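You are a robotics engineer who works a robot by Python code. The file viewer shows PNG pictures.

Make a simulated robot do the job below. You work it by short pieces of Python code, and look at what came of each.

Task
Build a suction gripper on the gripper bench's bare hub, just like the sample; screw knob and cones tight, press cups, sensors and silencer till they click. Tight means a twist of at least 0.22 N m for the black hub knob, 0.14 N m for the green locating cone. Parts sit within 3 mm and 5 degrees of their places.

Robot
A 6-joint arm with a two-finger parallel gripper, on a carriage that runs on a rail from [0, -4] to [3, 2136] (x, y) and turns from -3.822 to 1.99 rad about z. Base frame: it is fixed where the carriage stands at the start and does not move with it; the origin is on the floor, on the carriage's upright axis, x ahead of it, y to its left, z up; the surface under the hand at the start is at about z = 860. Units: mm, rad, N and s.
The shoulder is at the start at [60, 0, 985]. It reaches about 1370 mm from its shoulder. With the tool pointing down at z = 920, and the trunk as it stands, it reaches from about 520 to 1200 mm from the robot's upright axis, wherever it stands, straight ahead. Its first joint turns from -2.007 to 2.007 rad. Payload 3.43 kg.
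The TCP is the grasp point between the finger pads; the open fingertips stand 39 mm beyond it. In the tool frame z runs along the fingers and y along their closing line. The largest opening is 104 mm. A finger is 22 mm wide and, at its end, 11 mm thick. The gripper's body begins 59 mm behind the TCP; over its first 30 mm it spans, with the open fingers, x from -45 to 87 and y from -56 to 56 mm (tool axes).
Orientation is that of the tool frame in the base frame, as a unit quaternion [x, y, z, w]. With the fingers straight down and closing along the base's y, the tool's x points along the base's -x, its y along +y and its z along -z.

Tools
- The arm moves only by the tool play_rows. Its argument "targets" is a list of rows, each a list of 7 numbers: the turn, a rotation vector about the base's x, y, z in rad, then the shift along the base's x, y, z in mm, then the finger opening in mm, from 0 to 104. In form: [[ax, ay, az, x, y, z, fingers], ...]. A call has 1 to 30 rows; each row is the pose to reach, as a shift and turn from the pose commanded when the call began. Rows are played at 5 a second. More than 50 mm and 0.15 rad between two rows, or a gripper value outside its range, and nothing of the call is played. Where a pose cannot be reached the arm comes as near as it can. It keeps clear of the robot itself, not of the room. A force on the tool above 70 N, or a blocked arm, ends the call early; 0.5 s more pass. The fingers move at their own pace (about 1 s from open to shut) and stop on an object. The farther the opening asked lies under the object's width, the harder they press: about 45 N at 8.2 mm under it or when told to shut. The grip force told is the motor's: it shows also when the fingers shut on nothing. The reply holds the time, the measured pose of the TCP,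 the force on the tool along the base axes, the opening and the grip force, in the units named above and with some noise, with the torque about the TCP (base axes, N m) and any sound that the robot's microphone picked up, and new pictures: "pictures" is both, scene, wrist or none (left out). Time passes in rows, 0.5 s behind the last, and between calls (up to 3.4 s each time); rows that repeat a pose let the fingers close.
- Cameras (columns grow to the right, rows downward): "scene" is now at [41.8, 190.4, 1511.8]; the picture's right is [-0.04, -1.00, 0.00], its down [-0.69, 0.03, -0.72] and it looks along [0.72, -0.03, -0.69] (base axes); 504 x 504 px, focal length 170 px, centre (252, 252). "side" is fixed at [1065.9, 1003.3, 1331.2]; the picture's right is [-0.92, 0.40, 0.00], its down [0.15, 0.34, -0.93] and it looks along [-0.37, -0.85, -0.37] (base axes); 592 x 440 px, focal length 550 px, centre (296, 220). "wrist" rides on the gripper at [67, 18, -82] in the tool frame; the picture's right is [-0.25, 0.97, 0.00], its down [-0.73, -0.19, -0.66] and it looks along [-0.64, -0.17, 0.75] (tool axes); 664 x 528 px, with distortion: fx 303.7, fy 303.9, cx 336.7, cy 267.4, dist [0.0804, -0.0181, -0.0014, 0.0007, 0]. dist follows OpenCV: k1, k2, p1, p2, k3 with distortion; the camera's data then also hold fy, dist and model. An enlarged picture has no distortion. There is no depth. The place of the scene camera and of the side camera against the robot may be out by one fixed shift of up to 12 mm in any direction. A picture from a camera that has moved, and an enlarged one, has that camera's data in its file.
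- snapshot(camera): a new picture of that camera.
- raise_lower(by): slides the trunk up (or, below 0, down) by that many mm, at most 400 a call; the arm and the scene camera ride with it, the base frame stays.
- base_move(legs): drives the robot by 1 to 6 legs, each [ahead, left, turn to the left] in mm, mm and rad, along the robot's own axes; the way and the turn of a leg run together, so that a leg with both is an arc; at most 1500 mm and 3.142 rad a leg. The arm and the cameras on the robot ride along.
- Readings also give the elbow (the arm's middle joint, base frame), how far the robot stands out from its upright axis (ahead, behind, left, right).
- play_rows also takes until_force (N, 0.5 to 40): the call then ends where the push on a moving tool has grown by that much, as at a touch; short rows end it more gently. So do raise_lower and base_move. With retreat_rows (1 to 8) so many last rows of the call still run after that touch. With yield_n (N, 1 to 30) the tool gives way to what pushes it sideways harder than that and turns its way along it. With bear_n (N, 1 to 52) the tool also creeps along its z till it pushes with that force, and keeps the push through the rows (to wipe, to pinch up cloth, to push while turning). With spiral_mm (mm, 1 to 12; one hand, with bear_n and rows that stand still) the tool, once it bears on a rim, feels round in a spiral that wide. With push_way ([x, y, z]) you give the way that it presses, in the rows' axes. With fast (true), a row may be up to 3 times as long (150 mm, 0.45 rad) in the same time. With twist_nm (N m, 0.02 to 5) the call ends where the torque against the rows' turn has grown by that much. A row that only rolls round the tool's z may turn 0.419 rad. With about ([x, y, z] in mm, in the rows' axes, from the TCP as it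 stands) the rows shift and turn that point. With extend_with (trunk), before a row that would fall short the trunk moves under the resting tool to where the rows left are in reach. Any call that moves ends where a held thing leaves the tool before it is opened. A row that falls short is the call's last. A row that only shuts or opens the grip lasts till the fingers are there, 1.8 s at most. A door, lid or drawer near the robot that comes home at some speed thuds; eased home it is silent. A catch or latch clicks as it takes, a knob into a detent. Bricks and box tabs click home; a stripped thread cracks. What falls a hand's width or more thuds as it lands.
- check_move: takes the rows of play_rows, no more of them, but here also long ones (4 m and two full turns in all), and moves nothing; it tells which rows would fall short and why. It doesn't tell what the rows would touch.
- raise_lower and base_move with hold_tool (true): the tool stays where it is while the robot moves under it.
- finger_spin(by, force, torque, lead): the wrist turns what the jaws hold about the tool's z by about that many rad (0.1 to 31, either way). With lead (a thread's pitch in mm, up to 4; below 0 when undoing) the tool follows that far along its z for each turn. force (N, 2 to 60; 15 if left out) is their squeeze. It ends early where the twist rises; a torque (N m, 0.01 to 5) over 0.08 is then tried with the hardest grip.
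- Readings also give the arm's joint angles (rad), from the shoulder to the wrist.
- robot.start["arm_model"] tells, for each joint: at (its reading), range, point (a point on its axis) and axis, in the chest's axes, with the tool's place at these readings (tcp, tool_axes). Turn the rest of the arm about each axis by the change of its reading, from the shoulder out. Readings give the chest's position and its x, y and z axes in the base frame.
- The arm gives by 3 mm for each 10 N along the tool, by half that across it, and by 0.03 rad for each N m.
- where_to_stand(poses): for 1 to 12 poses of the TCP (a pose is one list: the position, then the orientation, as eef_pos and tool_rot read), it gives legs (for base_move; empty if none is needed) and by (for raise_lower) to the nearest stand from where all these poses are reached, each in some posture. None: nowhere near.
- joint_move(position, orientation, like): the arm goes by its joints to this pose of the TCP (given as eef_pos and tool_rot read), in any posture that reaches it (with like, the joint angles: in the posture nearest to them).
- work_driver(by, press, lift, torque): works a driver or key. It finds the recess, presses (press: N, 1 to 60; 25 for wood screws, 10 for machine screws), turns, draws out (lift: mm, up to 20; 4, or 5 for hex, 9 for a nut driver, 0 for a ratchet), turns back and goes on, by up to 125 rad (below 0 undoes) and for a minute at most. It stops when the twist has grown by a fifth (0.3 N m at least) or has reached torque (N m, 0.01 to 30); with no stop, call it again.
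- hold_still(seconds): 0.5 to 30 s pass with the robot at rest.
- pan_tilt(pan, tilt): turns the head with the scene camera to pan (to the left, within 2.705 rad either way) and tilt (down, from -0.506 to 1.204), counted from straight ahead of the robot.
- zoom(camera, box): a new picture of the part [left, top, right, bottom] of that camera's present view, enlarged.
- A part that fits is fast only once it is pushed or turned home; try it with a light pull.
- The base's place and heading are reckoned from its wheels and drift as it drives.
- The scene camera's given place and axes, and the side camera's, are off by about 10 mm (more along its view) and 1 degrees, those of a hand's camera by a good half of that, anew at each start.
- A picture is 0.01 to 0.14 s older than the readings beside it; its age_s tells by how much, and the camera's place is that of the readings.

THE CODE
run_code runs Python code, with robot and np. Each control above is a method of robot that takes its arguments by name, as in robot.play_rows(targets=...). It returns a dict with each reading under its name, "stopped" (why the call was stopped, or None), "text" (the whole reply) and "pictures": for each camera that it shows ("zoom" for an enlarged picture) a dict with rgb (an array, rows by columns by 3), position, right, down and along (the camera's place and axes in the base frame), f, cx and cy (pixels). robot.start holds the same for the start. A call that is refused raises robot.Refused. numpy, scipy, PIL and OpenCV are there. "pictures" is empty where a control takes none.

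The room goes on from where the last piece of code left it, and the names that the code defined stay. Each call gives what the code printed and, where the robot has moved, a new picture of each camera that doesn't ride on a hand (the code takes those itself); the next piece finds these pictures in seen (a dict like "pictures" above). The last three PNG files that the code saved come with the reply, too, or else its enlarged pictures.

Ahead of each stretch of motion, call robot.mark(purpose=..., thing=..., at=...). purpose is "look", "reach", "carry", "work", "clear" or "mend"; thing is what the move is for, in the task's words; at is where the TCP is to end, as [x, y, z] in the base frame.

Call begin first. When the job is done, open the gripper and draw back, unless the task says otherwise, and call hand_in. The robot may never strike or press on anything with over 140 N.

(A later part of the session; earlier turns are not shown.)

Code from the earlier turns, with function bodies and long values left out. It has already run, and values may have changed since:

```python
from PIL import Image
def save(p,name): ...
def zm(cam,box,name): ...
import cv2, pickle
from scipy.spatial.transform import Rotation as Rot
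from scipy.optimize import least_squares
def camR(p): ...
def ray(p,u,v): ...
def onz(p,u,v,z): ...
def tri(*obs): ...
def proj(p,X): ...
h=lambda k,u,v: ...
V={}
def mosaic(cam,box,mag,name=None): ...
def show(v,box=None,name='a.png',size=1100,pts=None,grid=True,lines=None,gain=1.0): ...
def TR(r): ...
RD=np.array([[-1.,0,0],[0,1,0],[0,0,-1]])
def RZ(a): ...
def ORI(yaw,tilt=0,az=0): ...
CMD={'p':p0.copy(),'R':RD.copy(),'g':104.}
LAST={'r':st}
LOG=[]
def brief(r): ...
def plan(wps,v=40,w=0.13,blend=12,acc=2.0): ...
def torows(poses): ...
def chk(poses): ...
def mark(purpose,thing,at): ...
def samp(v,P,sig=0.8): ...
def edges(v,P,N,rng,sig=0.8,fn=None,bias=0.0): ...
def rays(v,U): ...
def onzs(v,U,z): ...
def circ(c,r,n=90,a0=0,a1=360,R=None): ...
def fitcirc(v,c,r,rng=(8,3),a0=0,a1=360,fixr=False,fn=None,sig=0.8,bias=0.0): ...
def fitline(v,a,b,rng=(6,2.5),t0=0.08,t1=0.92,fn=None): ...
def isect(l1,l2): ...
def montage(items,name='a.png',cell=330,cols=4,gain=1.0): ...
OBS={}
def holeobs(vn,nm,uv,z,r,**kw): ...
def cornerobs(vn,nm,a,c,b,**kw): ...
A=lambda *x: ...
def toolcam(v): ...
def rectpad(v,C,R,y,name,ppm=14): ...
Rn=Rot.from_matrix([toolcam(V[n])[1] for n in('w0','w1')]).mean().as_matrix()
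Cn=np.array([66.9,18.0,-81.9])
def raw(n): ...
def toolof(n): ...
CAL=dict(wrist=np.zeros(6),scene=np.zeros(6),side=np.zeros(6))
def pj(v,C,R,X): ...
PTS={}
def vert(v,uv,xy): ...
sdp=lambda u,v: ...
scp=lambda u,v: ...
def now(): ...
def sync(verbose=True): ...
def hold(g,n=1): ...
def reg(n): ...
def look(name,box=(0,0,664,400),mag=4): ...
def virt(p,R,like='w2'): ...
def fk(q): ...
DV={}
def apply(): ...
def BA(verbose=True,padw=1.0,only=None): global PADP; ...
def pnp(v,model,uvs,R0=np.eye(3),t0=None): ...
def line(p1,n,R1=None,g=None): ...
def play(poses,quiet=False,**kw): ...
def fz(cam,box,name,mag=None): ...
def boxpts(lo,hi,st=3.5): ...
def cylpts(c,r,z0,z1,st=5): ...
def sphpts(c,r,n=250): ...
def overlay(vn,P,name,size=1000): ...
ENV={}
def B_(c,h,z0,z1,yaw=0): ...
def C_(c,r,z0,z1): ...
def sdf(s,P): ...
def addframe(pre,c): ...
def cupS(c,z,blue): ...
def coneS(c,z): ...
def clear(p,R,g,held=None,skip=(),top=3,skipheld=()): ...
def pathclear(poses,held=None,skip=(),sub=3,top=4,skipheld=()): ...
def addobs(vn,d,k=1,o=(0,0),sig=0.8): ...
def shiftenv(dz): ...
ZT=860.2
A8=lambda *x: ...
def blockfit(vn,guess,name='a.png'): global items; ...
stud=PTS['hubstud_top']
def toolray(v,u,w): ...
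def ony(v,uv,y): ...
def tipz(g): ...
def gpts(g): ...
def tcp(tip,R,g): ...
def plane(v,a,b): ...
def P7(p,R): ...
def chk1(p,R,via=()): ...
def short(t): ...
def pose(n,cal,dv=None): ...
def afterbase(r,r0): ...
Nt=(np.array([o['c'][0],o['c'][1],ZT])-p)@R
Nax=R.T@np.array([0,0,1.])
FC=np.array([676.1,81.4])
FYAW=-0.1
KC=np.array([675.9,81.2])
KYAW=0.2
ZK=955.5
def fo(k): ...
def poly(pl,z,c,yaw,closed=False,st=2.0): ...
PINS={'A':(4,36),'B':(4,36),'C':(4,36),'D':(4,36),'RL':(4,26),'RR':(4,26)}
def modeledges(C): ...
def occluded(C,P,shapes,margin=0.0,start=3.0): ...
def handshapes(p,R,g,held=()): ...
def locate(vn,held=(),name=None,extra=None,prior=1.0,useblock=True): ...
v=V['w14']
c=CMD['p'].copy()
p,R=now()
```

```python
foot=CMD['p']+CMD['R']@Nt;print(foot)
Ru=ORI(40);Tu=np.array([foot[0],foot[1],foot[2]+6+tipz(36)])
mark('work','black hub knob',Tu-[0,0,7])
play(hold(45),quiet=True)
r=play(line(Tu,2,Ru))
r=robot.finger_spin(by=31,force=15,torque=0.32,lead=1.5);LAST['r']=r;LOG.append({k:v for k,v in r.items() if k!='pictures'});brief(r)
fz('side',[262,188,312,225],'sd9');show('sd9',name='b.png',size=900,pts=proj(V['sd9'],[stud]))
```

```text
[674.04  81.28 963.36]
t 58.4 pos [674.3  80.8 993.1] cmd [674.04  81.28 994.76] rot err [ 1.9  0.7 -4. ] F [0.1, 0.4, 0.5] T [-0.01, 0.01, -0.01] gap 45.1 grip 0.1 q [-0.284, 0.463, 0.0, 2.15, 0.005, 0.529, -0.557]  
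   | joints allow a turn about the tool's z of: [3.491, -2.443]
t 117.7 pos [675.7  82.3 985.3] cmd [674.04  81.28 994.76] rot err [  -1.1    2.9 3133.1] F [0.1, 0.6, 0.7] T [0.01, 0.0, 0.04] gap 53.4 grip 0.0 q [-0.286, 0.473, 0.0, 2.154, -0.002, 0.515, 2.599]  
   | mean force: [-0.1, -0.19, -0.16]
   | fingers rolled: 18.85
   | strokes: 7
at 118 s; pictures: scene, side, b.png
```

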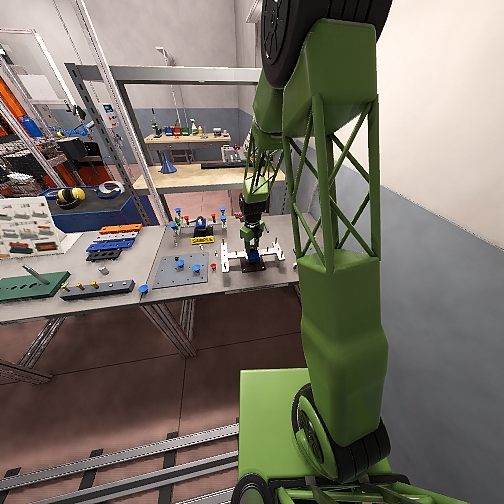

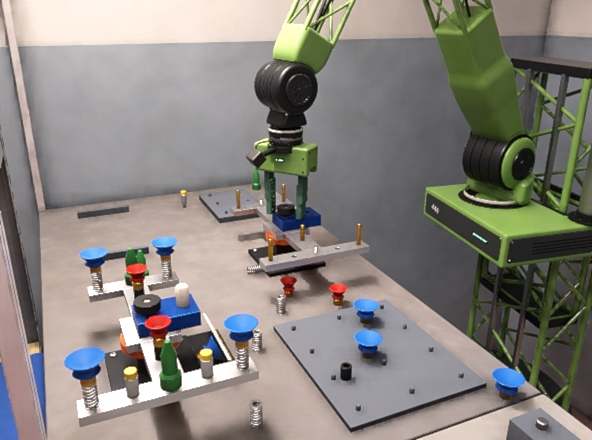

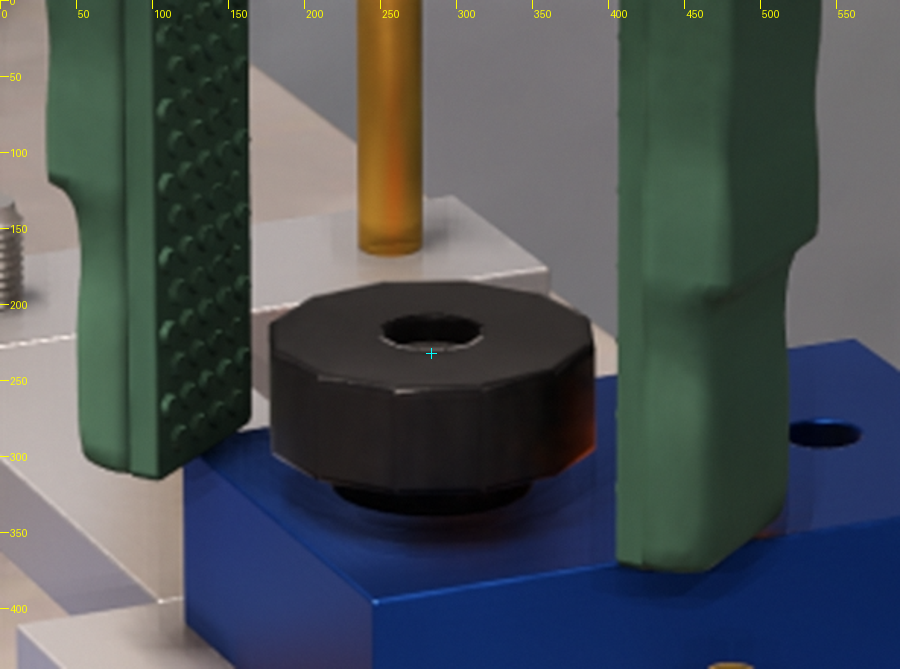

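```python
print(r['text'])
def resync(r,keepxy=True):
    p,R=TR(r);p2,R2=now();pm=(p+p2)/2
    yaw=Rot.from_matrix(R2@RD.T).as_euler('zyx',degrees=True)[0]
    CMD['R']=ORI(yaw);CMD['p']=np.array([*CMD['p'][:2],pm[2]]) if keepxy else pm;CMD['g']=r['finger_gap'];print('yaw',yaw,'p',pm)
resync(r)
play(line(CMD['p']+[0,0,3.5],1,g=45),quiet=True)
r=robot.finger_spin(by=14,force=15,torque=0.32,lead=1.5);LAST['r']=r;LOG.append({k:v for k,v in r.items() if k!='pictures'});brief(r);resync(r)
fz('side',[262,188,312,225],'sd9');show('sd9',name='b.png',size=900,pts=proj(V['sd9'],[stud]))
```

```text
time_s: 117.7
eef_pos: [675.7, 82.3, 985.3]
tool_rot: [0.941, 0.338, 0.0, 0.001]
contact_force: [0.1, 0.6, 0.7]
mean force: [-0.1, -0.19, -0.16]
torque: [0.01, 0.0, 0.04]
finger_gap: 53.4
grasp_force: 0.0
joint angles: [-0.286, 0.473, 0.0, 2.154, -0.002, 0.515, 2.599]
elbow: [413.4, 44.2, 1576.8]
trunk travel left (down, up): [-600.0, 390.0]
robot x, y, heading: [-0.7, -2.0, -0.141]
stands out: [742.0, 464.0, 2362.0, 250.0]
chest position: [-0.0, 0.1, 985.1]
chest axes: [[0.9901, -0.1407, 0.0], [0.1407, 0.9901, 0.0], [0.0, 0.0, 1.0]]
head pan, tilt: [-0.042, 0.763]
fingers rolled: 18.85
strokes: 7
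yaw -140.40178903389958 p [674.81  81.81 985.92]
t 158.3 pos [676.3  80.7 986.7] cmd [674.04  81.28 989.42] rot err [   4.9  -13.5 2842.9] F [0.0, 0.6, 0.2] T [0.0, 0.0, 0.01] gap 53.7 grip 0.1 q [-0.283, 0.473, 0.0, 2.15, 0.021, 0.52, -0.269] STOP the twist at the wrist rose to the torque asked for
   | mean force: [0.06, -0.15, 0.27]
   | fingers rolled: 6.37
   | strokes: 5
   | stopped: the twist at the wrist rose to the torque asked for
yaw 22.63845841241383 p [676.32  81.24 986.84]
at 158 s; pictures: scene, side, b.png
```

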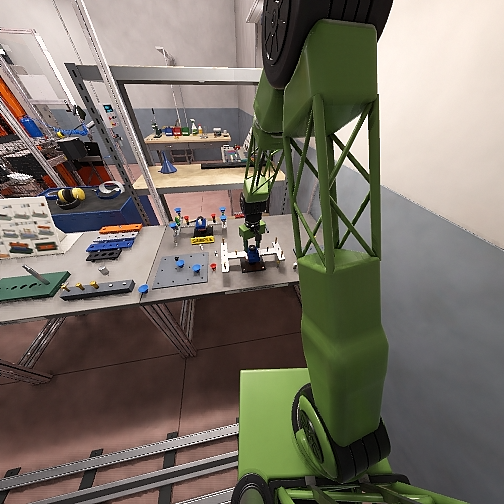

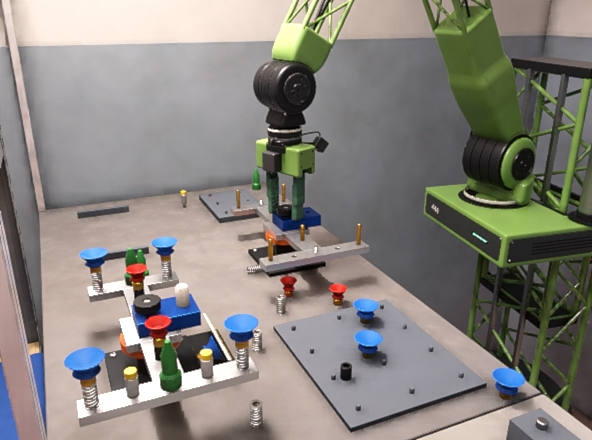

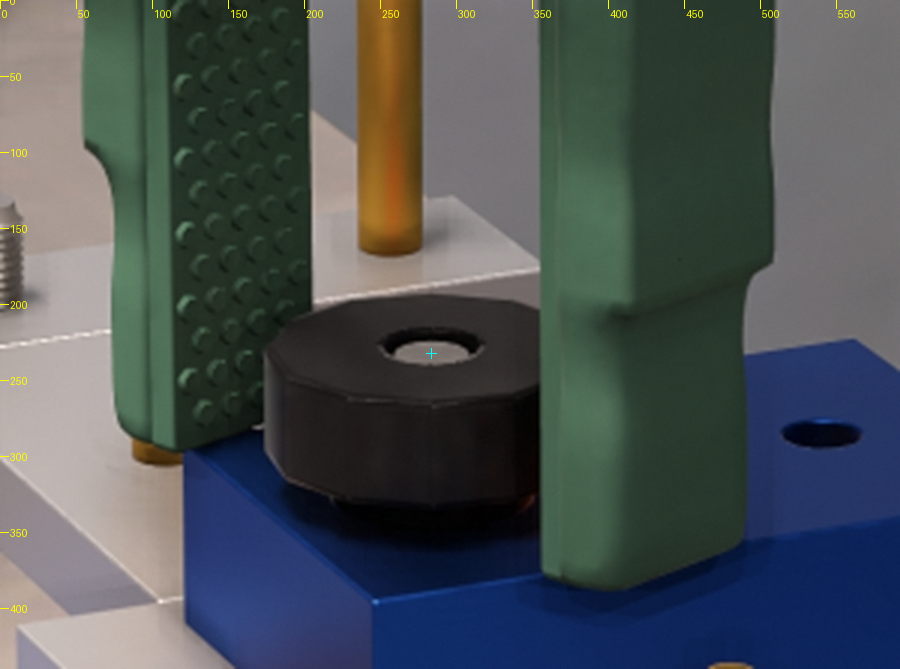

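```python
p,R=now();pe,Re=TR(r);print('tool z',R[:,2]*1000,Re[:,2]*1000)
Rm=Rot.from_matrix([R,Re]).mean().as_matrix();CMD['R']=Rm;CMD['p']=(p+pe)/2
ENV['knob']=[C_(stud,18.2,ZK,973.2)]
c2=PTS['cone2_tip'].copy();ENV['cone2']=coneS(c2,ZT);ENV['cone1']=coneS(PTS['cone1'],ZT)
Rc=ORI(-90,5,-90);Tc=tcp((c2[0],c2[1],ZT+6),Rc,24.6);print(clear(Tc,Rc,38,top=5))
mark('clear','black hub knob',CMD['p']+[0,0,45])
ps=plan([(CMD['p']+[0,0,42],ORI(18),50,20),((625,-170,1025),ORI(-65,3,-65),42)],w=0.14)
print(pathclear(ps));r0=play(ps)
mark('reach','green locating cone',Tc)
r=robot.base_move(legs=[[0,0,-0.12]]);LAST['r']=r;afterbase(r,r0);print(r['stopped'])
ps=plan([(Tc-125*Rc[:,2]+[0,6,0],Rc,40,32),(Tc-62*Rc[:,2],Rc,40,20)]);pc=pathclear(ps);print(pc);chk(ps+[(Tc,Rc,38)])
```

```text
tool z [  -2.93    7.9  -999.96] [  -1.95    9.81 -999.95]
[(2.4, 'fing', 'table'), (6.7, 'fing', 'cone2'), (15.9, 'fing', 'tray2'), (20.5, 'wrist', 'wall'), (22.6, 'box', 'wall')]
[(3.6, 'fing', 'block', 0), (7.9, 'fing', 'knob', 1), (14.2, 'fing', 'stud', 0), (25.4, 'fing', 'frame', 0)]
t 161.6 pos [ 624.4 -169.8 1024.2] cmd [ 625. -170. 1025.] rot err [ 3.   0.6 -1.6] F [0.1, -0.9, -0.2] T [0.0, 0.03, 0.02] gap 42.8 grip 0.1 q [0.122, 0.382, 0.0, 2.21, -0.075, 0.517, 0.937]  
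   | joints allow a turn about the tool's z of: [2.094, -3.84]
turned -0.11958478760623606 cmd [ 600.26 -243.35 1025.  ] eef [600.9, -243.1, 1025.4]
None
[(16.6, 'fing', 'cone2', 8), (25.9, 'wrist', 'wall', 8), (28.0, 'box', 'wall', 8), (48.3, 'body', 'wall', 8)]
10 rows; every row is in reach
at 163 s; pictures: scene, side
```

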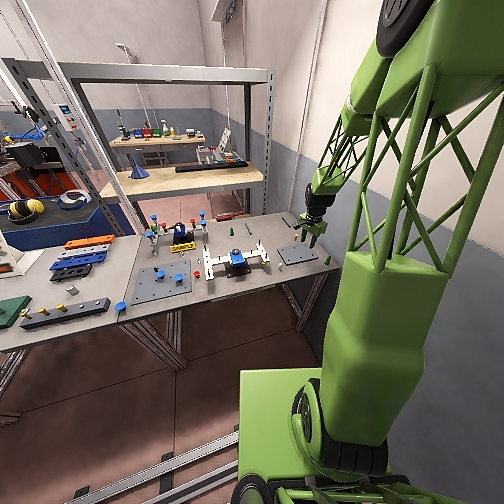

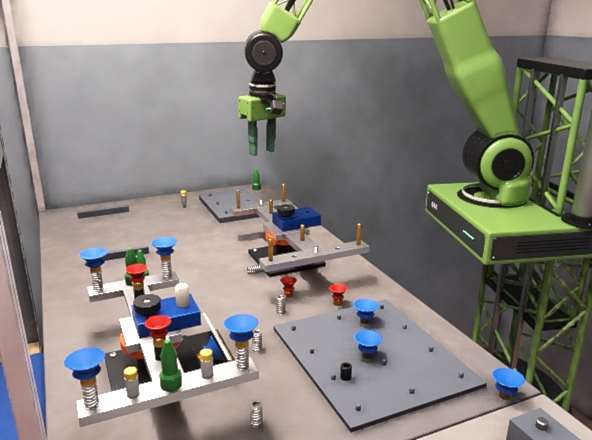

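```python
fz('scene',[268,208,352,292],'sc7');v=V['sc7']
show('sc7',name='a.png',size=1008,pts=proj(v,np.array([PTS[n] for n in ['sensor_far','cone2_tip','silencer','M_D']]+[(c2[0],c2[1],ZT)])))
```

```text
at 163 s; pictures: a.png
```

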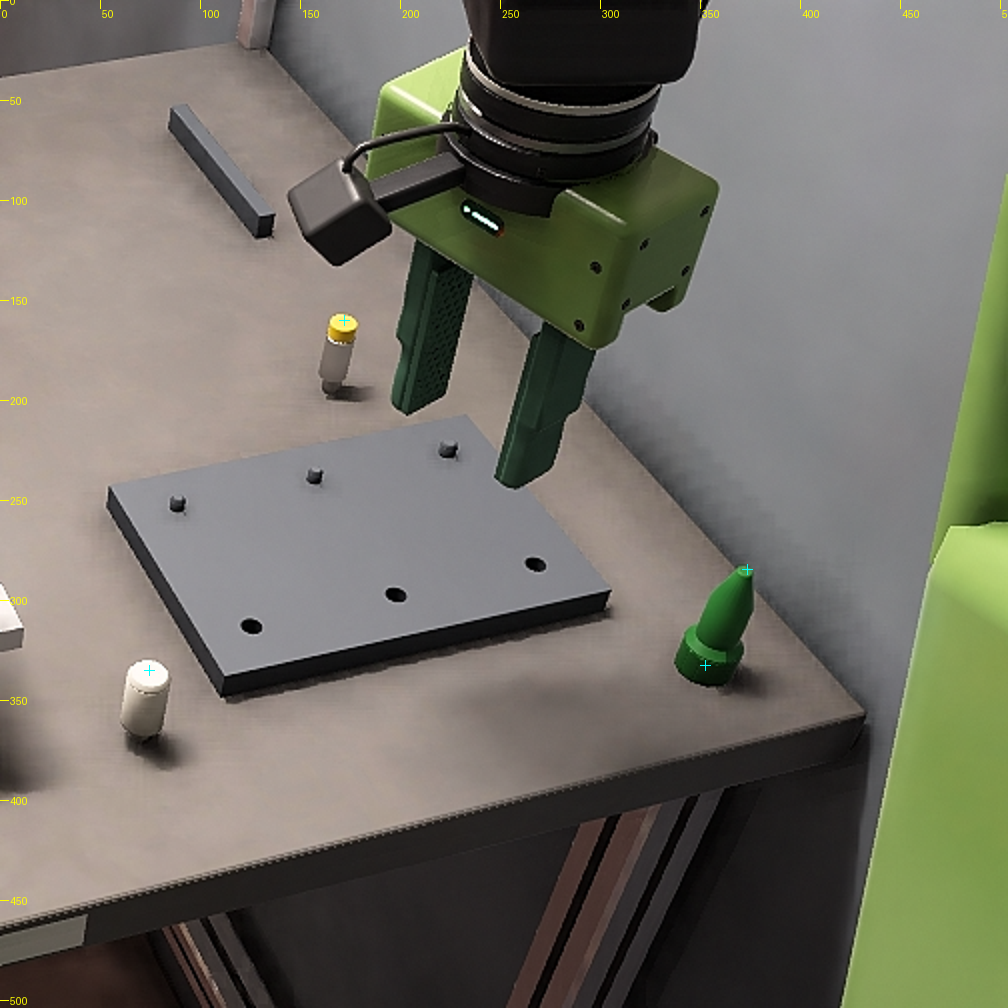

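```python
Tc=tcp((c2[0]-0.3,c2[1]+0.5,ZT+6.3),Rc,24.6)
ps=plan([(Tc-125*Rc[:,2]+[0,6,0],Rc,40,32),(Tc-20*Rc[:,2],Rc,38,22),(Tc,Rc,37,10)]);print(pathclear(ps))
r=play(ps)
def shut(w,g1):
    r=LAST['r']
    if r['stopped'] or np.linalg.norm(r['contact_force'])>6: print('NOT closing');return r
    return play(hold(w+3)+hold(w-3)+hold(g1))
r=shut(24.6,14)
look('w15',(215,110,465,360));show('w15',name='a.png',size=1000)
```

```text
[(2.9, 'fing', 'table', 11), (5.9, 'fing', 'cone2', 11), (15.9, 'fing', 'tray2', 9), (21.0, 'wrist', 'wall', 11)]
t 165.3 pos [ 569.3 -372.7  888.3] cmd [ 569.44 -373.86  889.53] rot err [-0.4 -2.8  1.5] F [-0.2, 0.4, 0.3] T [0.01, -0.03, 0.03] gap 37.1 grip 0.0 q [0.323, 0.602, 0.0, 2.231, -0.274, 0.267, 1.25]  
   | joints allow a turn about the tool's z of: [1.745, -4.189]
t 166.7 pos [ 569.2 -372.7  888.4] cmd [ 569.44 -373.86  889.53] rot err [-0.4 -2.8  1.5] F [0.3, 0.6, 0.1] T [0.0, -0.02, -0.01] gap 24.6 grip 42.3 q [0.323, 0.602, 0.0, 2.231, -0.274, 0.267, 1.25]  
   | mean force: [0.26, -0.16, 0.15]
   | joints allow a turn about the tool's z of: [1.745, -4.189]
w15 tool [ 570.74 -371.73  889.5 ] -cmd [ 1.3   2.13 -0.03] rot mrad [-0.06 -2.37  2.23]
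at 167 s; pictures: scene, side, a.png
```

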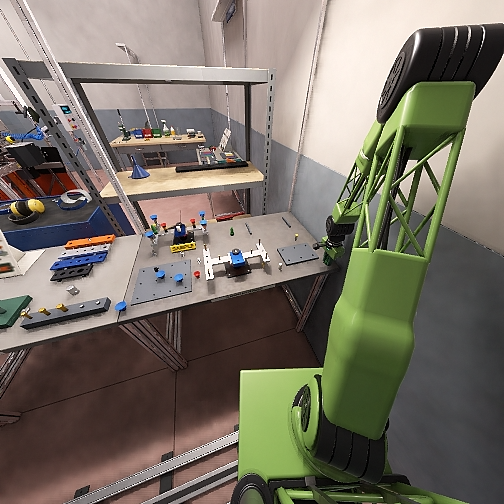

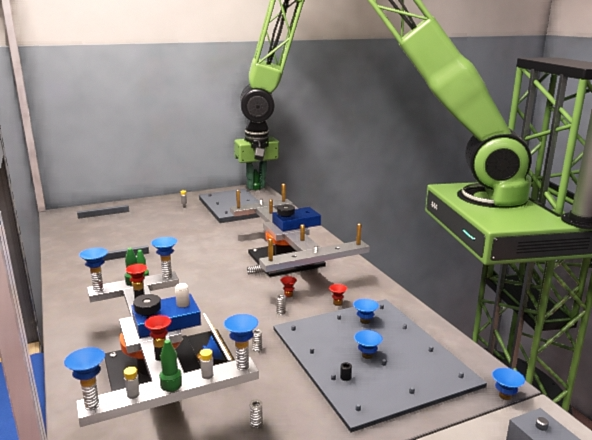

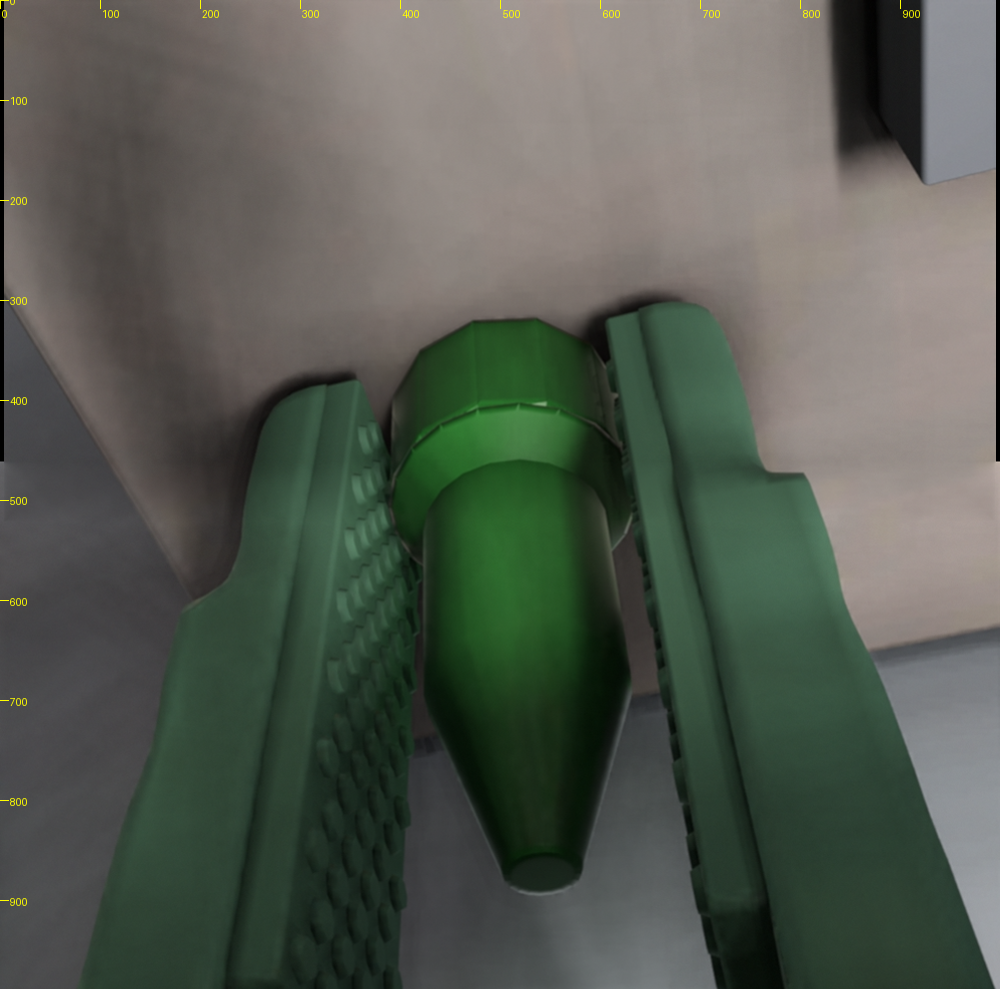

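```python
def tproj(v,X):
    d=CAL['wrist'];return pj(v,Cn+d[:3],Rot.from_rotvec(d[3:]/1000).as_matrix()@Rn,X)
def best():
    p,R=now();pe,Re=TR(LAST['r']);return (p+pe+CMD['p'])/3,Rot.from_matrix([R,Re,CMD['R']]).mean().as_matrix()
v=V['w15'];pb,Rb_=best();ax=Rb_.T@np.array([0,0,1.]);print('axis in tool',ax)
e1=np.cross(ax,[0,1.,0]);e1/=np.linalg.norm(e1);e2=np.cross(ax,e1)
def conefit(v,ax,tipuv,baseverts,zprior,pb,Rb_):
    e1=np.cross(ax,[0,1.,0]);e1/=np.linalg.norm(e1);e2=np.cross(ax,e1)
    def f(x):
        ft=x[:3];out=list((tproj(v,ft+57.8*ax)[0]-tipuv)/3)
        for uv in baseverts:
            o,d=toolray(v,*uv);X=o+d*((ft-o)@ax)/(d@ax);out.append((np.linalg.norm(X-ft)-x[3])/0.15)
        return np.r_[out,(x[3]-12.0)/0.25,ft[1]/0.2,((pb+Rb_@ft)[2]-zprior)/0.7]
    o=least_squares(f,[0,0,29,12]);print('foot',o.x,'res',o.fun);return o.x[:3]
Ct=conefit(v,ax,np.array([541,873]),[(420,351),(474,321),(537,318),(590,350)],ZT,pb,Rb_)
HCn=np.r_[cylpts((0,0),12.3,0,17),cylpts((0,0),8.3,17,57)]@Rb_+Ct
ENV.pop('cone2',None)
tgt=np.array([*fo('stR'),947.0]);print(tgt,PTS['M_stR'])
yw=-35;Rq=ORI(yw,5,yw);Tq=tgt-Rq@Ct
ps=plan([(Tc-25*Rc[:,2],Rc,14,14),(Tc+[5,35,125],ORI(-85,5,-85),14,32),(Tq+[-3,-35,50],Rq,14),(Tq+[0,0,32],Rq,14,25),(Tq+[0,0,6],Rq,14,11)])
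pc=pathclear(ps,HCn,top=6);print(pc);chk(ps)
```

```text
axis in tool [-0.09  0.   -1.  ]
foot [-0.11 -0.09 29.35 11.77] res [-0.54  0.28  0.13 -0.37  0.9  -1.22 -0.93 -0.43 -0.41]
[675.87 -53.1  947.  ] [675.67 -53.21 947.03]
[(1.0, 'held', 'table', 0), (8.4, 'fing', 'table', 0), (9.7, 'held', 'stR', 17), (14.1, 'fing', 'stR', 17), (19.4, 'held', 'frame', 17), (21.1, 'wrist', 'wall', 0)]
18 rows; every row is in reach
at 167 s; pictures: scene, side
```

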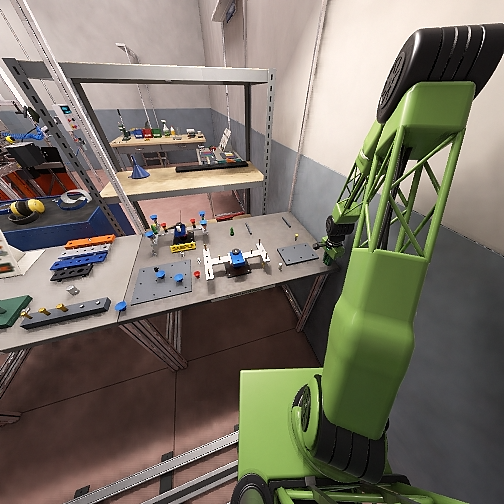

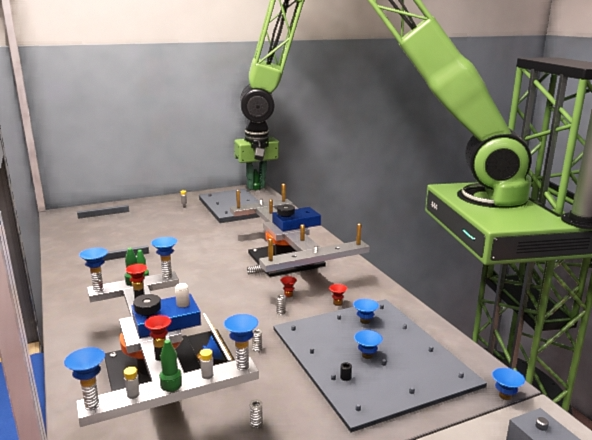

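```python
yw=15;Rq=ORI(yw,5,yw);Tq=tgt-Rq@Ct
ps=plan([(Tc-25*Rc[:,2],Rc,14,14),(Tc+[5,40,125],ORI(-80,5,-80),14,32),(Tq+[-3,-35,52],ORI(8,5,8),14),(Tq+[0,0,32],Rq,14,25),(Tq+[0,0,6],Rq,14,11)],w=0.14)
pc=pathclear(ps,HCn,top=6);print(pc)
mark('carry','green locating cone',Tq)
r=play(ps)
look('w16',(90,0,600,330),3)
p,R=locate('w16',[(Ct+ax*28,(13,13,30))],'a.png');print('foot err',p+R@Ct-tgt)
print('tip px',tproj(V['w16'],Ct+57.8*ax)*900/V['w16']['rgb'].shape[1])
fz('side',[235,185,285,222],'sd9');show('sd9',name='b.png',size=900,pts=proj(V['sd9'],[tgt,p+R@Ct,p+R@(Ct+57.8*ax)]))
```

```text
[(1.0, 'held', 'table', 0), (8.4, 'fing', 'table', 0), (9.7, 'held', 'stR', 21), (14.1, 'fing', 'stR', 21), (19.4, 'held', 'frame', 21), (21.1, 'wrist', 'wall', 0)]
t 171.5 pos [672.7 -52.4 984.2] cmd [673.27 -53.71 982.23] rot err [ 2.7  0.9 -4.8] F [-0.3, 0.8, -0.5] T [0.01, 0.01, 0.02] gap 24.6 grip 42.0 q [-0.19, 0.456, 0.0, 2.208, 0.073, 0.398, -0.393]  
   | joints allow a turn about the tool's z of: [3.316, -2.618]
w16 tool [673.23 -53.   983.13] -cmd [-0.04  0.7   0.9 ] rot mrad [-1.7   4.05 -3.73]
w16 located: n 222 good 170 dv [-0.7   0.35  0.39  0.13 -0.1  -0.43] +- [0.16 0.09 0.21] mad 0.67 true-cmd [-0.74  1.06  1.29]
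foot err [-0.85  1.    7.28]
tip px [[460.11 573.98]]
at 172 s; pictures: scene, side, a.png, b.png
```

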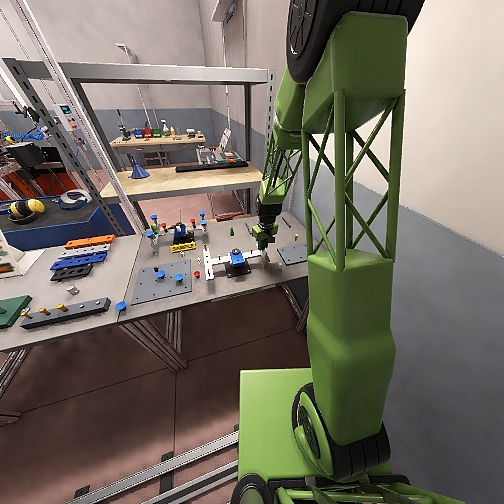

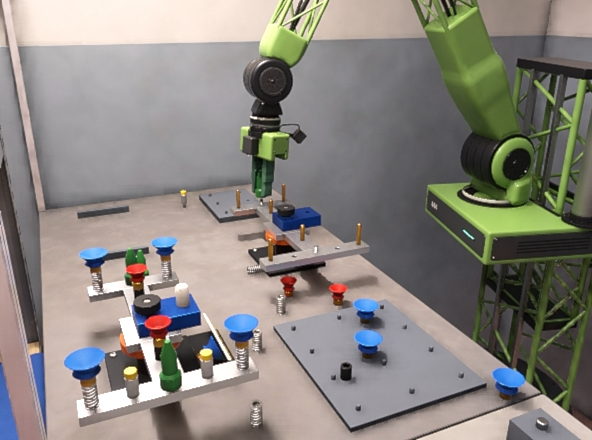

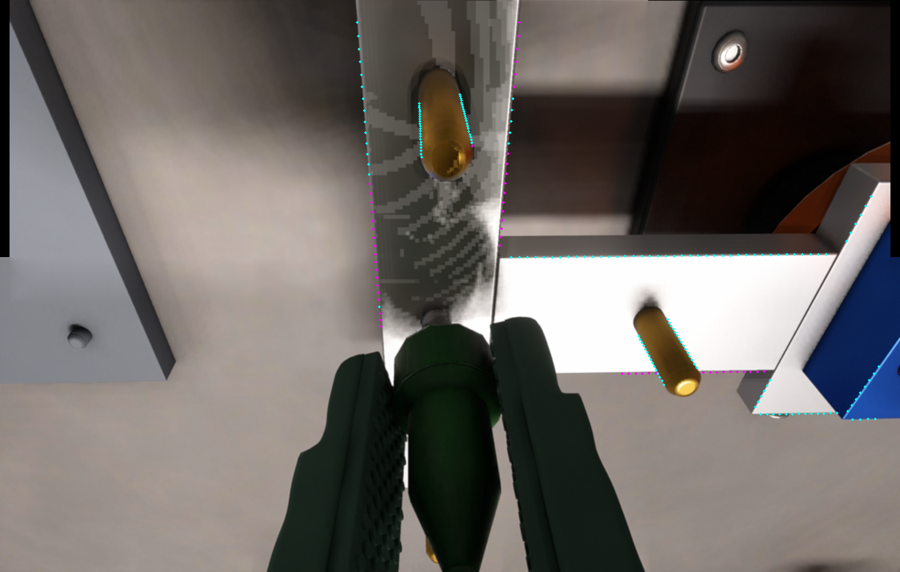

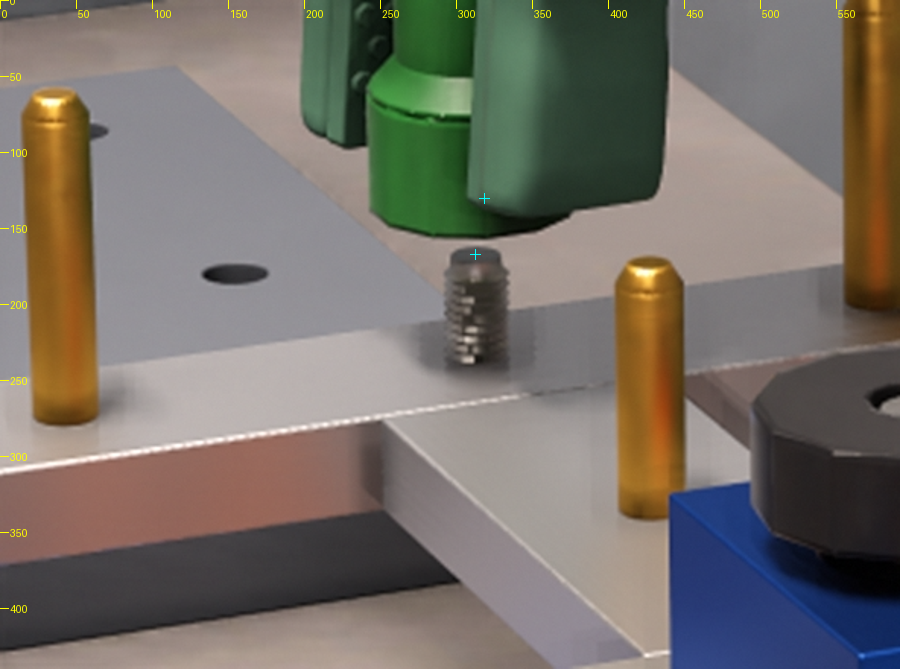

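```python
dv16=DV['w16'].copy()
look('w17',(255,110,421,380),4);DV['w17']=dv16;apply();v=V['w17']
e1=np.cross(ax,[0,1.,0]);e1/=np.linalg.norm(e1);Rax=np.c_[e1,np.cross(ax,e1),ax]
L=[tproj(v,circ(Ct,11.9,R=Rax)),tproj(v,circ(Ct+57.8*ax,2.5,R=Rax)),proj(v,circ((*tgt[:2],933.8),4)),proj(v,circ(tgt,3))]
show('w17',name='a.png',size=1100,lines=L,gain=1.6)
fz('side',[235,175,295,220],'sd9');v=V['sd9'];W=lambda X:X@R.T+p
show('sd9',name='b.png',size=1100,lines=[proj(v,W(circ(Ct,11.9,R=Rax))),proj(v,W(circ(Ct+57.8*ax,2.5,R=Rax))),proj(v,circ(tgt,3))]+[proj(v,W(np.array([(sx*11,sy*12.6,tipz(24.6)),(sx*11,sy*12.6,-20)]))) for sx in(1,-1) for sy in(1,-1)])
```

```text
w17 tool [673.23 -53.   983.13] -cmd [-0.04  0.7   0.9 ] rot mrad [-1.7   4.05 -3.73]
at 172 s; pictures: a.png, b.png
```

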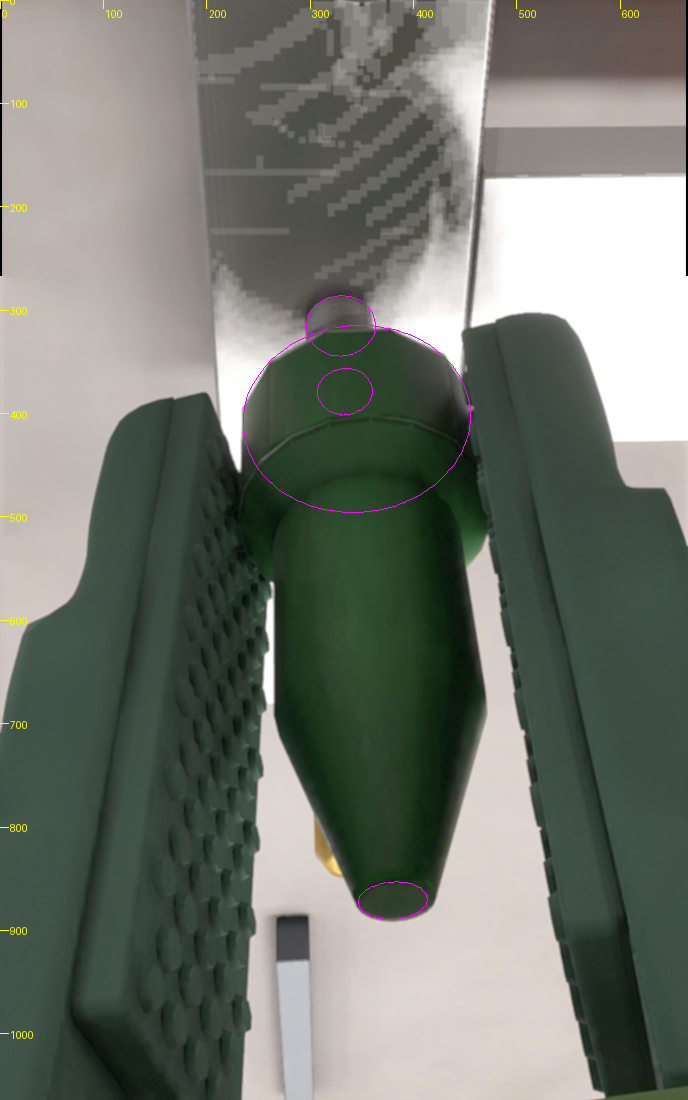

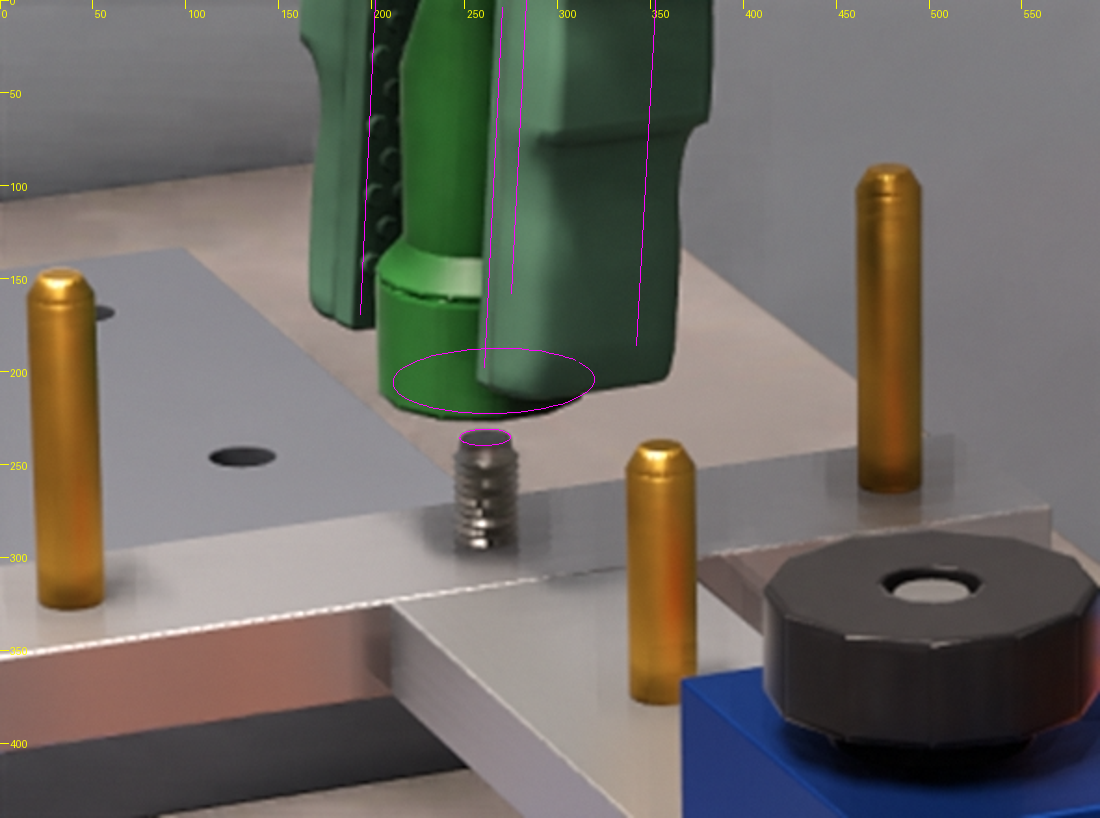

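```python
ft,e=tri((V['w17'],*tproj(V['w17'],Ct)[0]),(V['sd9'],480/1.858,385/1.858));print('foot',ft,e,'err',ft-tgt)
for vn,pre in(('w1','F_'),('w3','F3_')):
    v=V[vn];ks=['big','small','s1','s2'];M=np.array([PTS['F_'+k]-PTS['F_big'] for k in ks])
    f=lambda x:np.r_[(proj(v,M@Rot.from_rotvec(x[3:]).as_matrix().T+x[:3])-np.array([OBS[vn,pre+k] for k in ks])).ravel()/0.4,x[3:5]/0.002]
    x=least_squares(f,np.r_[PTS['F_big'] if vn=='w1' else (752.5,50,999),0,0,0]).x;Rf=Rot.from_rotvec(x[3:]).as_matrix();print(vn,x[:3],x[3:]*1000)
    def meas(a,b,z=0):
        a,b=[proj(v,Rf@np.array([*q,z])+x[:3])[0] for q in(a,b)];a,b=fitline(v,a,b,rng=(6,2.5));return [((onzs(v,q,x[2]+z)[0]-x[:3])@Rf)[:2].round(2).tolist() for q in(a,b)]
    for nm,a,b in[('spine+',(17.9,40),(17.9,115)),('spine-',(-17.9,40),(-17.9,115)),('spine+b',(17.9,-38),(17.9,-55)),('spine-b',(-17.9,-38),(-17.9,-55)),('plate+',(34.8,-33),(34.8,-5)),('plate-',(-34.8,-33),(-34.8,-5)),('platefar',(-33,34.8),(-19,34.8)),('platenear',(-33,-34.8),(-19,-34.8)),('barnear',(20,119.5),(70,119.5)),('barfar',(-70,149.5),(-20,149.5))]: print('  ',nm,meas(a,b))
print(PTS['F_s1']-PTS['F_big'],PTS['F_s2']-PTS['F_big'],PTS['F_stemB']-PTS['F_big'],PTS['F_stemA']-PTS['F_big'],PTS['F_stemR']-PTS['F_big'])
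```

```text
foot [676.19 -52.3  953.51] [0.56 0.56] err [0.33 0.8  6.51]
w1 [ 979.94 -197.98  887.32] [ 0.12  0.37 -0.04]
   spine+ [[17.64, 39.98], [17.77, 114.99]]
   spine- [[-17.42, 39.98], [-17.6, 115.02]]
   spine+b [[17.96, -38.0], [17.89, -55.0]]
   spine-b [[-17.57, -38.03], [-17.57, -55.04]]
   plate+ [[34.61, -33.01], [34.58, -5.02]]
   plate- [[-34.5, -33.04], [-34.49, -5.04]]
   platefar [[-32.97, 34.5], [-18.99, 34.54]]
   platenear [[-33.02, -34.71], [-19.01, -34.68]]
   barnear [[20.02, 119.7], [70.02, 119.61]]
   barfar [[-70.03, 149.68], [-20.0, 149.67]]
w3 [752.42  49.76 998.73] [0.41 1.35 0.17]
   spine+ [[17.58, 39.92], [17.58, 114.91]]
   spine- [[-17.42, 40.02], [-17.46, 115.13]]
   spine+b [[17.4, -38.04], [17.4, -55.02]]
   spine-b [[-17.55, -38.03], [-17.58, -55.04]]
   plate+ [[34.51, -33.05], [34.46, -5.09]]
   plate- [[-34.45, -33.06], [-34.4, -5.05]]
   platefar [[-32.99, 34.58], [-19.0, 34.6]]
   platenear [[-33.04, -34.61], [-19.03, -34.6]]
   barnear [[20.04, 119.76], [70.01, 119.58]]
   barfar [[-70.12, 150.11], [-20.0, 150.14]]
[-41.71 134.44   0.11] [ 42.   134.45   0.09] [-84.43 134.32  40.34] [ 84.67 134.26  40.3 ] [-0.   77.63 30.15]
at 172 s; pictures: none, as the robot has not moved
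```

```python
def modeledges(C):
    E=[];z=933.8;w=17.55;q=34.55
    E+=poly([(w,119.65),(99.3,119.65),(99.3,149.5),(-99.3,149.5),(-99.3,119.65),(-w,119.65),(-w,35)],z,FC,FYAW)
    E+=poly([(w,35),(w,119.5)],z,FC,FYAW)+poly([(w,-35),(w,-119.75),(66.2,-119.75),(66.2,-149.5),(-66.2,-149.5),(-66.2,-119.75),(-w,-119.75),(-w,-35)],z,FC,FYAW)
    for sx in(1,-1):E+=poly([(sx*18,q),(sx*q,q),(sx*q,-q),(sx*18,-q)],z,FC,FYAW)
    E+=poly([(17.9,26.7),(17.9,-26.7),(-63.7,-26.7),(-63.7,26.7)],ZK,KC,KYAW,True)
    for k,(r,hh) in PINS.items():
        c=fo(k);d=c-C[:2];d/=np.linalg.norm(d);n=np.array([-d[1],d[0]]);zs=np.arange(z+4,z+hh,1.5)
        for sg in(1,-1):E.append((np.c_[np.tile(c+sg*r*n,(len(zs),1)),zs],np.tile([0,0,1.],(len(zs),1))))
    return np.concatenate([e[0] for e in E]),np.concatenate([e[1] for e in E])
KC=np.array([675.9,80.95]);KYAW=0.0
p,R=locate('w16',[(Ct+ax*28,(13,13,30))]);print('foot err, new model',p+R@Ct-tgt)
c=CMD['p']+np.array([-0.3,-0.8,0]);z0=c[2]
r=play([(c+[0,0,-d],CMD['R'],14) for d in(2,4.5,6.5,8.5,10.5,12.5,14.5,16.5,18.5,20.5,22.5)],until_force=6)
print('went down',z0-CMD['p'][2])
fz('side',[235,175,295,220],'sd9');show('sd9',name='b.png',size=900)
```

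```text
w16 located: n 221 good 175 dv [-0.37  0.5   0.37 -0.01  0.19  0.3 ] +- [0.16 0.09 0.22] mad 0.45 true-cmd [-0.41  1.2   1.28]
foot err, new model [-0.53  1.14  7.26]
t 173.9 pos [671.9 -52.8 969.8] cmd [672.97 -54.51 969.8 ] rot err [ 2.7  0.9 -4.8] F [0.6, -0.3, -0.4] T [0.03, 0.0, 0.02] gap 24.6 grip 42.3 q [-0.188, 0.476, 0.0, 2.218, 0.082, 0.37, -0.405] STOP stopped in row 9: the force on the tool changed by as much as was asked; the commanded pose now lies on the row's line, as far along as the tool got
   | joints allow a turn about the tool's z of: [3.316, -2.618]
   | stopped in row 9: the force on the tool changed by as much as was asked; the commanded pose now lies on the row's line, as far along as the tool got
went down 12.431211664152443
at 174 s; pictures: scene, side, b.png
```

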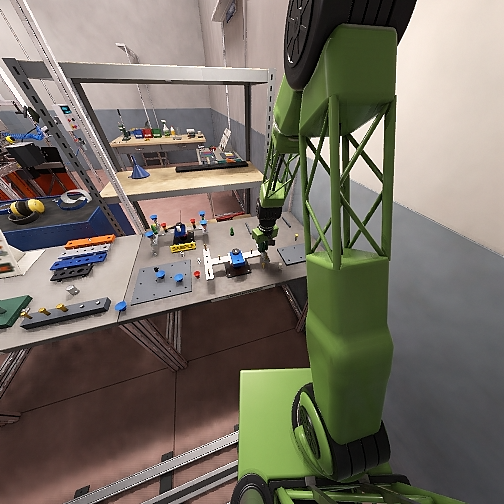

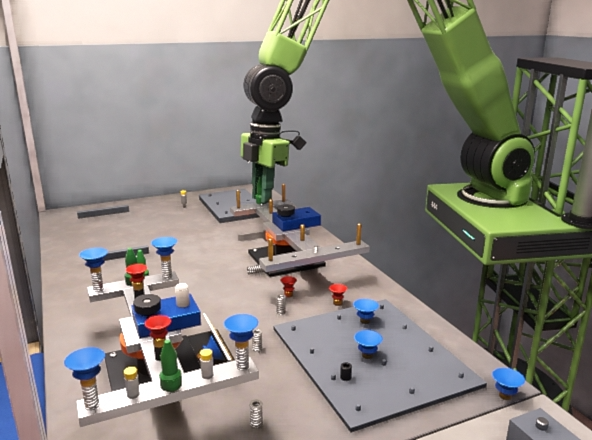

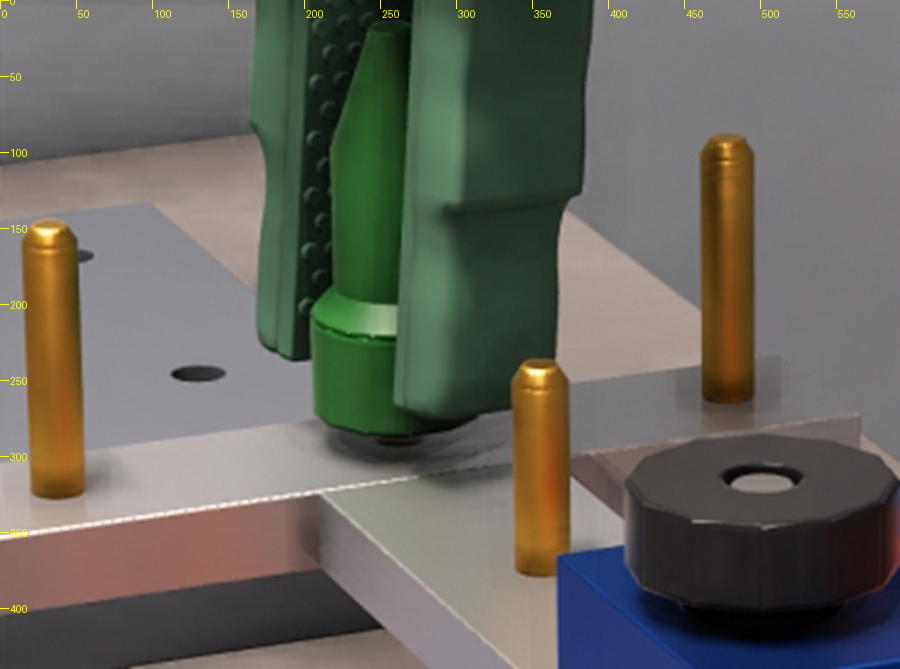

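```python
def spin(by,torque,lead,force=15):
    r=robot.finger_spin(by=by,force=force,torque=torque,lead=lead);LAST['r']=r;LOG.append({k:v for k,v in r.items() if k!='pictures'})
    p,R=now();pe,Re=TR(r);CMD['R']=Rot.from_matrix([R,Re]).mean().as_matrix();CMD['p']=(p+pe)/2;CMD['g']=r['finger_gap'];brief(r)
    print('yaw',Rot.from_matrix(CMD['R']@RD.T).as_euler('zyx',degrees=True));return r
Tu=np.array([676.0,-54.0,CMD['p'][2]+2.5])
mark('work','green locating cone',Tu-[0,0,6])
play(hold(33),quiet=True)
r=play(line(Tu,2,ORI(15)))
r=spin(31,0.21,1.3)
fz('side',[235,175,295,220],'sd9');show('sd9',name='b.png',size=900)
```

```text
t 175.3 pos [675.9 -54.3 971.3] cmd [676.  -54.  972.3] rot err [ 1.7  2.2 -7.1] F [0.4, 0.0, 0.2] T [0.02, -0.02, 0.01] gap 32.7 grip 0.0 q [-0.199, 0.489, 0.0, 2.171, 0.005, 0.482, -0.323]  
   | joints allow a turn about the tool's z of: [3.316, -2.618]
t 242.4 pos [674.1 -51.9 965. ] cmd [674.74 -52.43 965.6 ] rot err [-1.3 -0.5 -1. ] F [-0.7, -0.2, -0.4] T [-0.01, -0.03, 0.04] gap 37.8 grip 0.0 q [-0.199, 0.496, 0.0, 2.178, 0.003, 0.468, 2.648]  
   | mean force: [-0.21, 0.16, -0.07]
   | fingers rolled: 21.817
   | strokes: 8
yaw [-155.34   -0.08    0.1 ]
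at 242 s; pictures: scene, side, b.png
```

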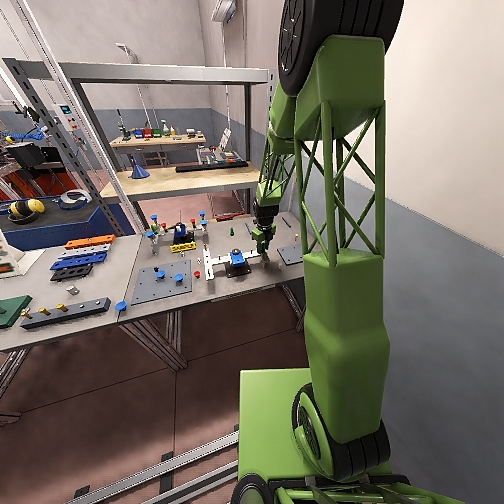

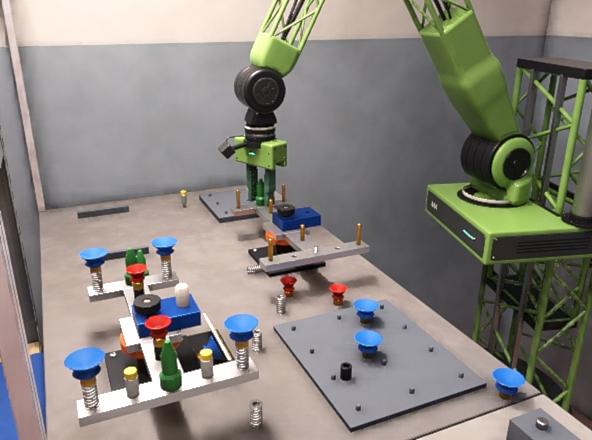

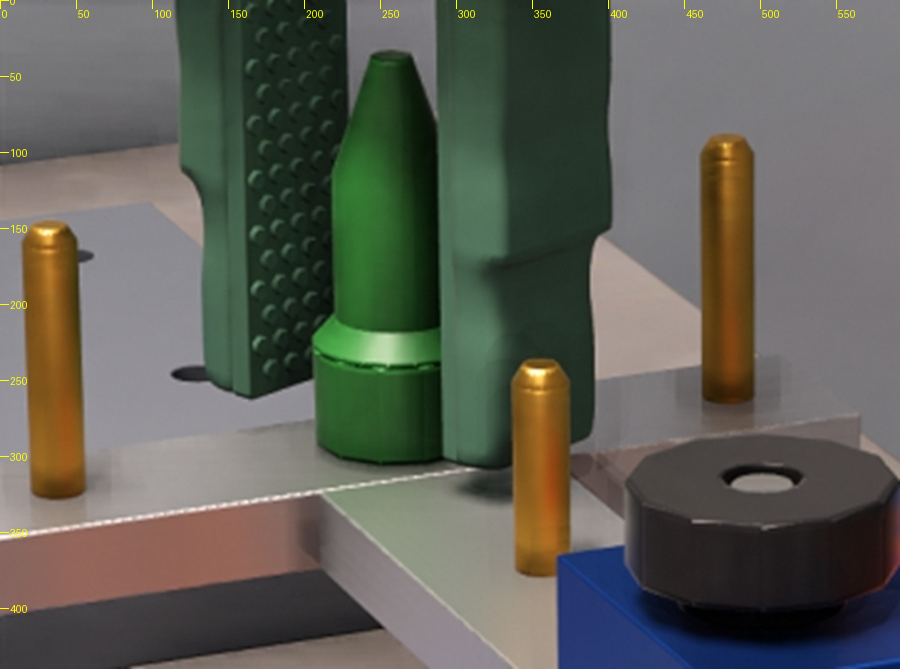

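```python
r=spin(10,0.21,1.25)
fz('side',[235,175,295,220],'sd9');v=V['sd9'];show('sd9',name='b.png',size=900,lines=[proj(v,circ((*tgt[:2],933.8),12))],pts=proj(v,[(*tgt[:2],933.8+57.8)]))
```

```text
t 271.1 pos [674.2 -52.2 964.5] cmd [674.84 -53.35 964.63] rot err [ 0.4 -0.3 -0.5] F [-0.2, -0.3, -0.6] T [0.0, -0.02, 0.0] gap 37.8 grip 0.0 q [-0.197, 0.499, 0.0, 2.175, 0.012, 0.475, -0.356] STOP the twist at the wrist rose to the torque asked for
   | mean force: [0.21, 0.08, -0.16]
   | fingers rolled: 3.229
   | strokes: 4
   | stopped: the twist at the wrist rose to the torque asked for
yaw [16.24  0.52  0.25]
at 271 s; pictures: scene, side, b.png
```

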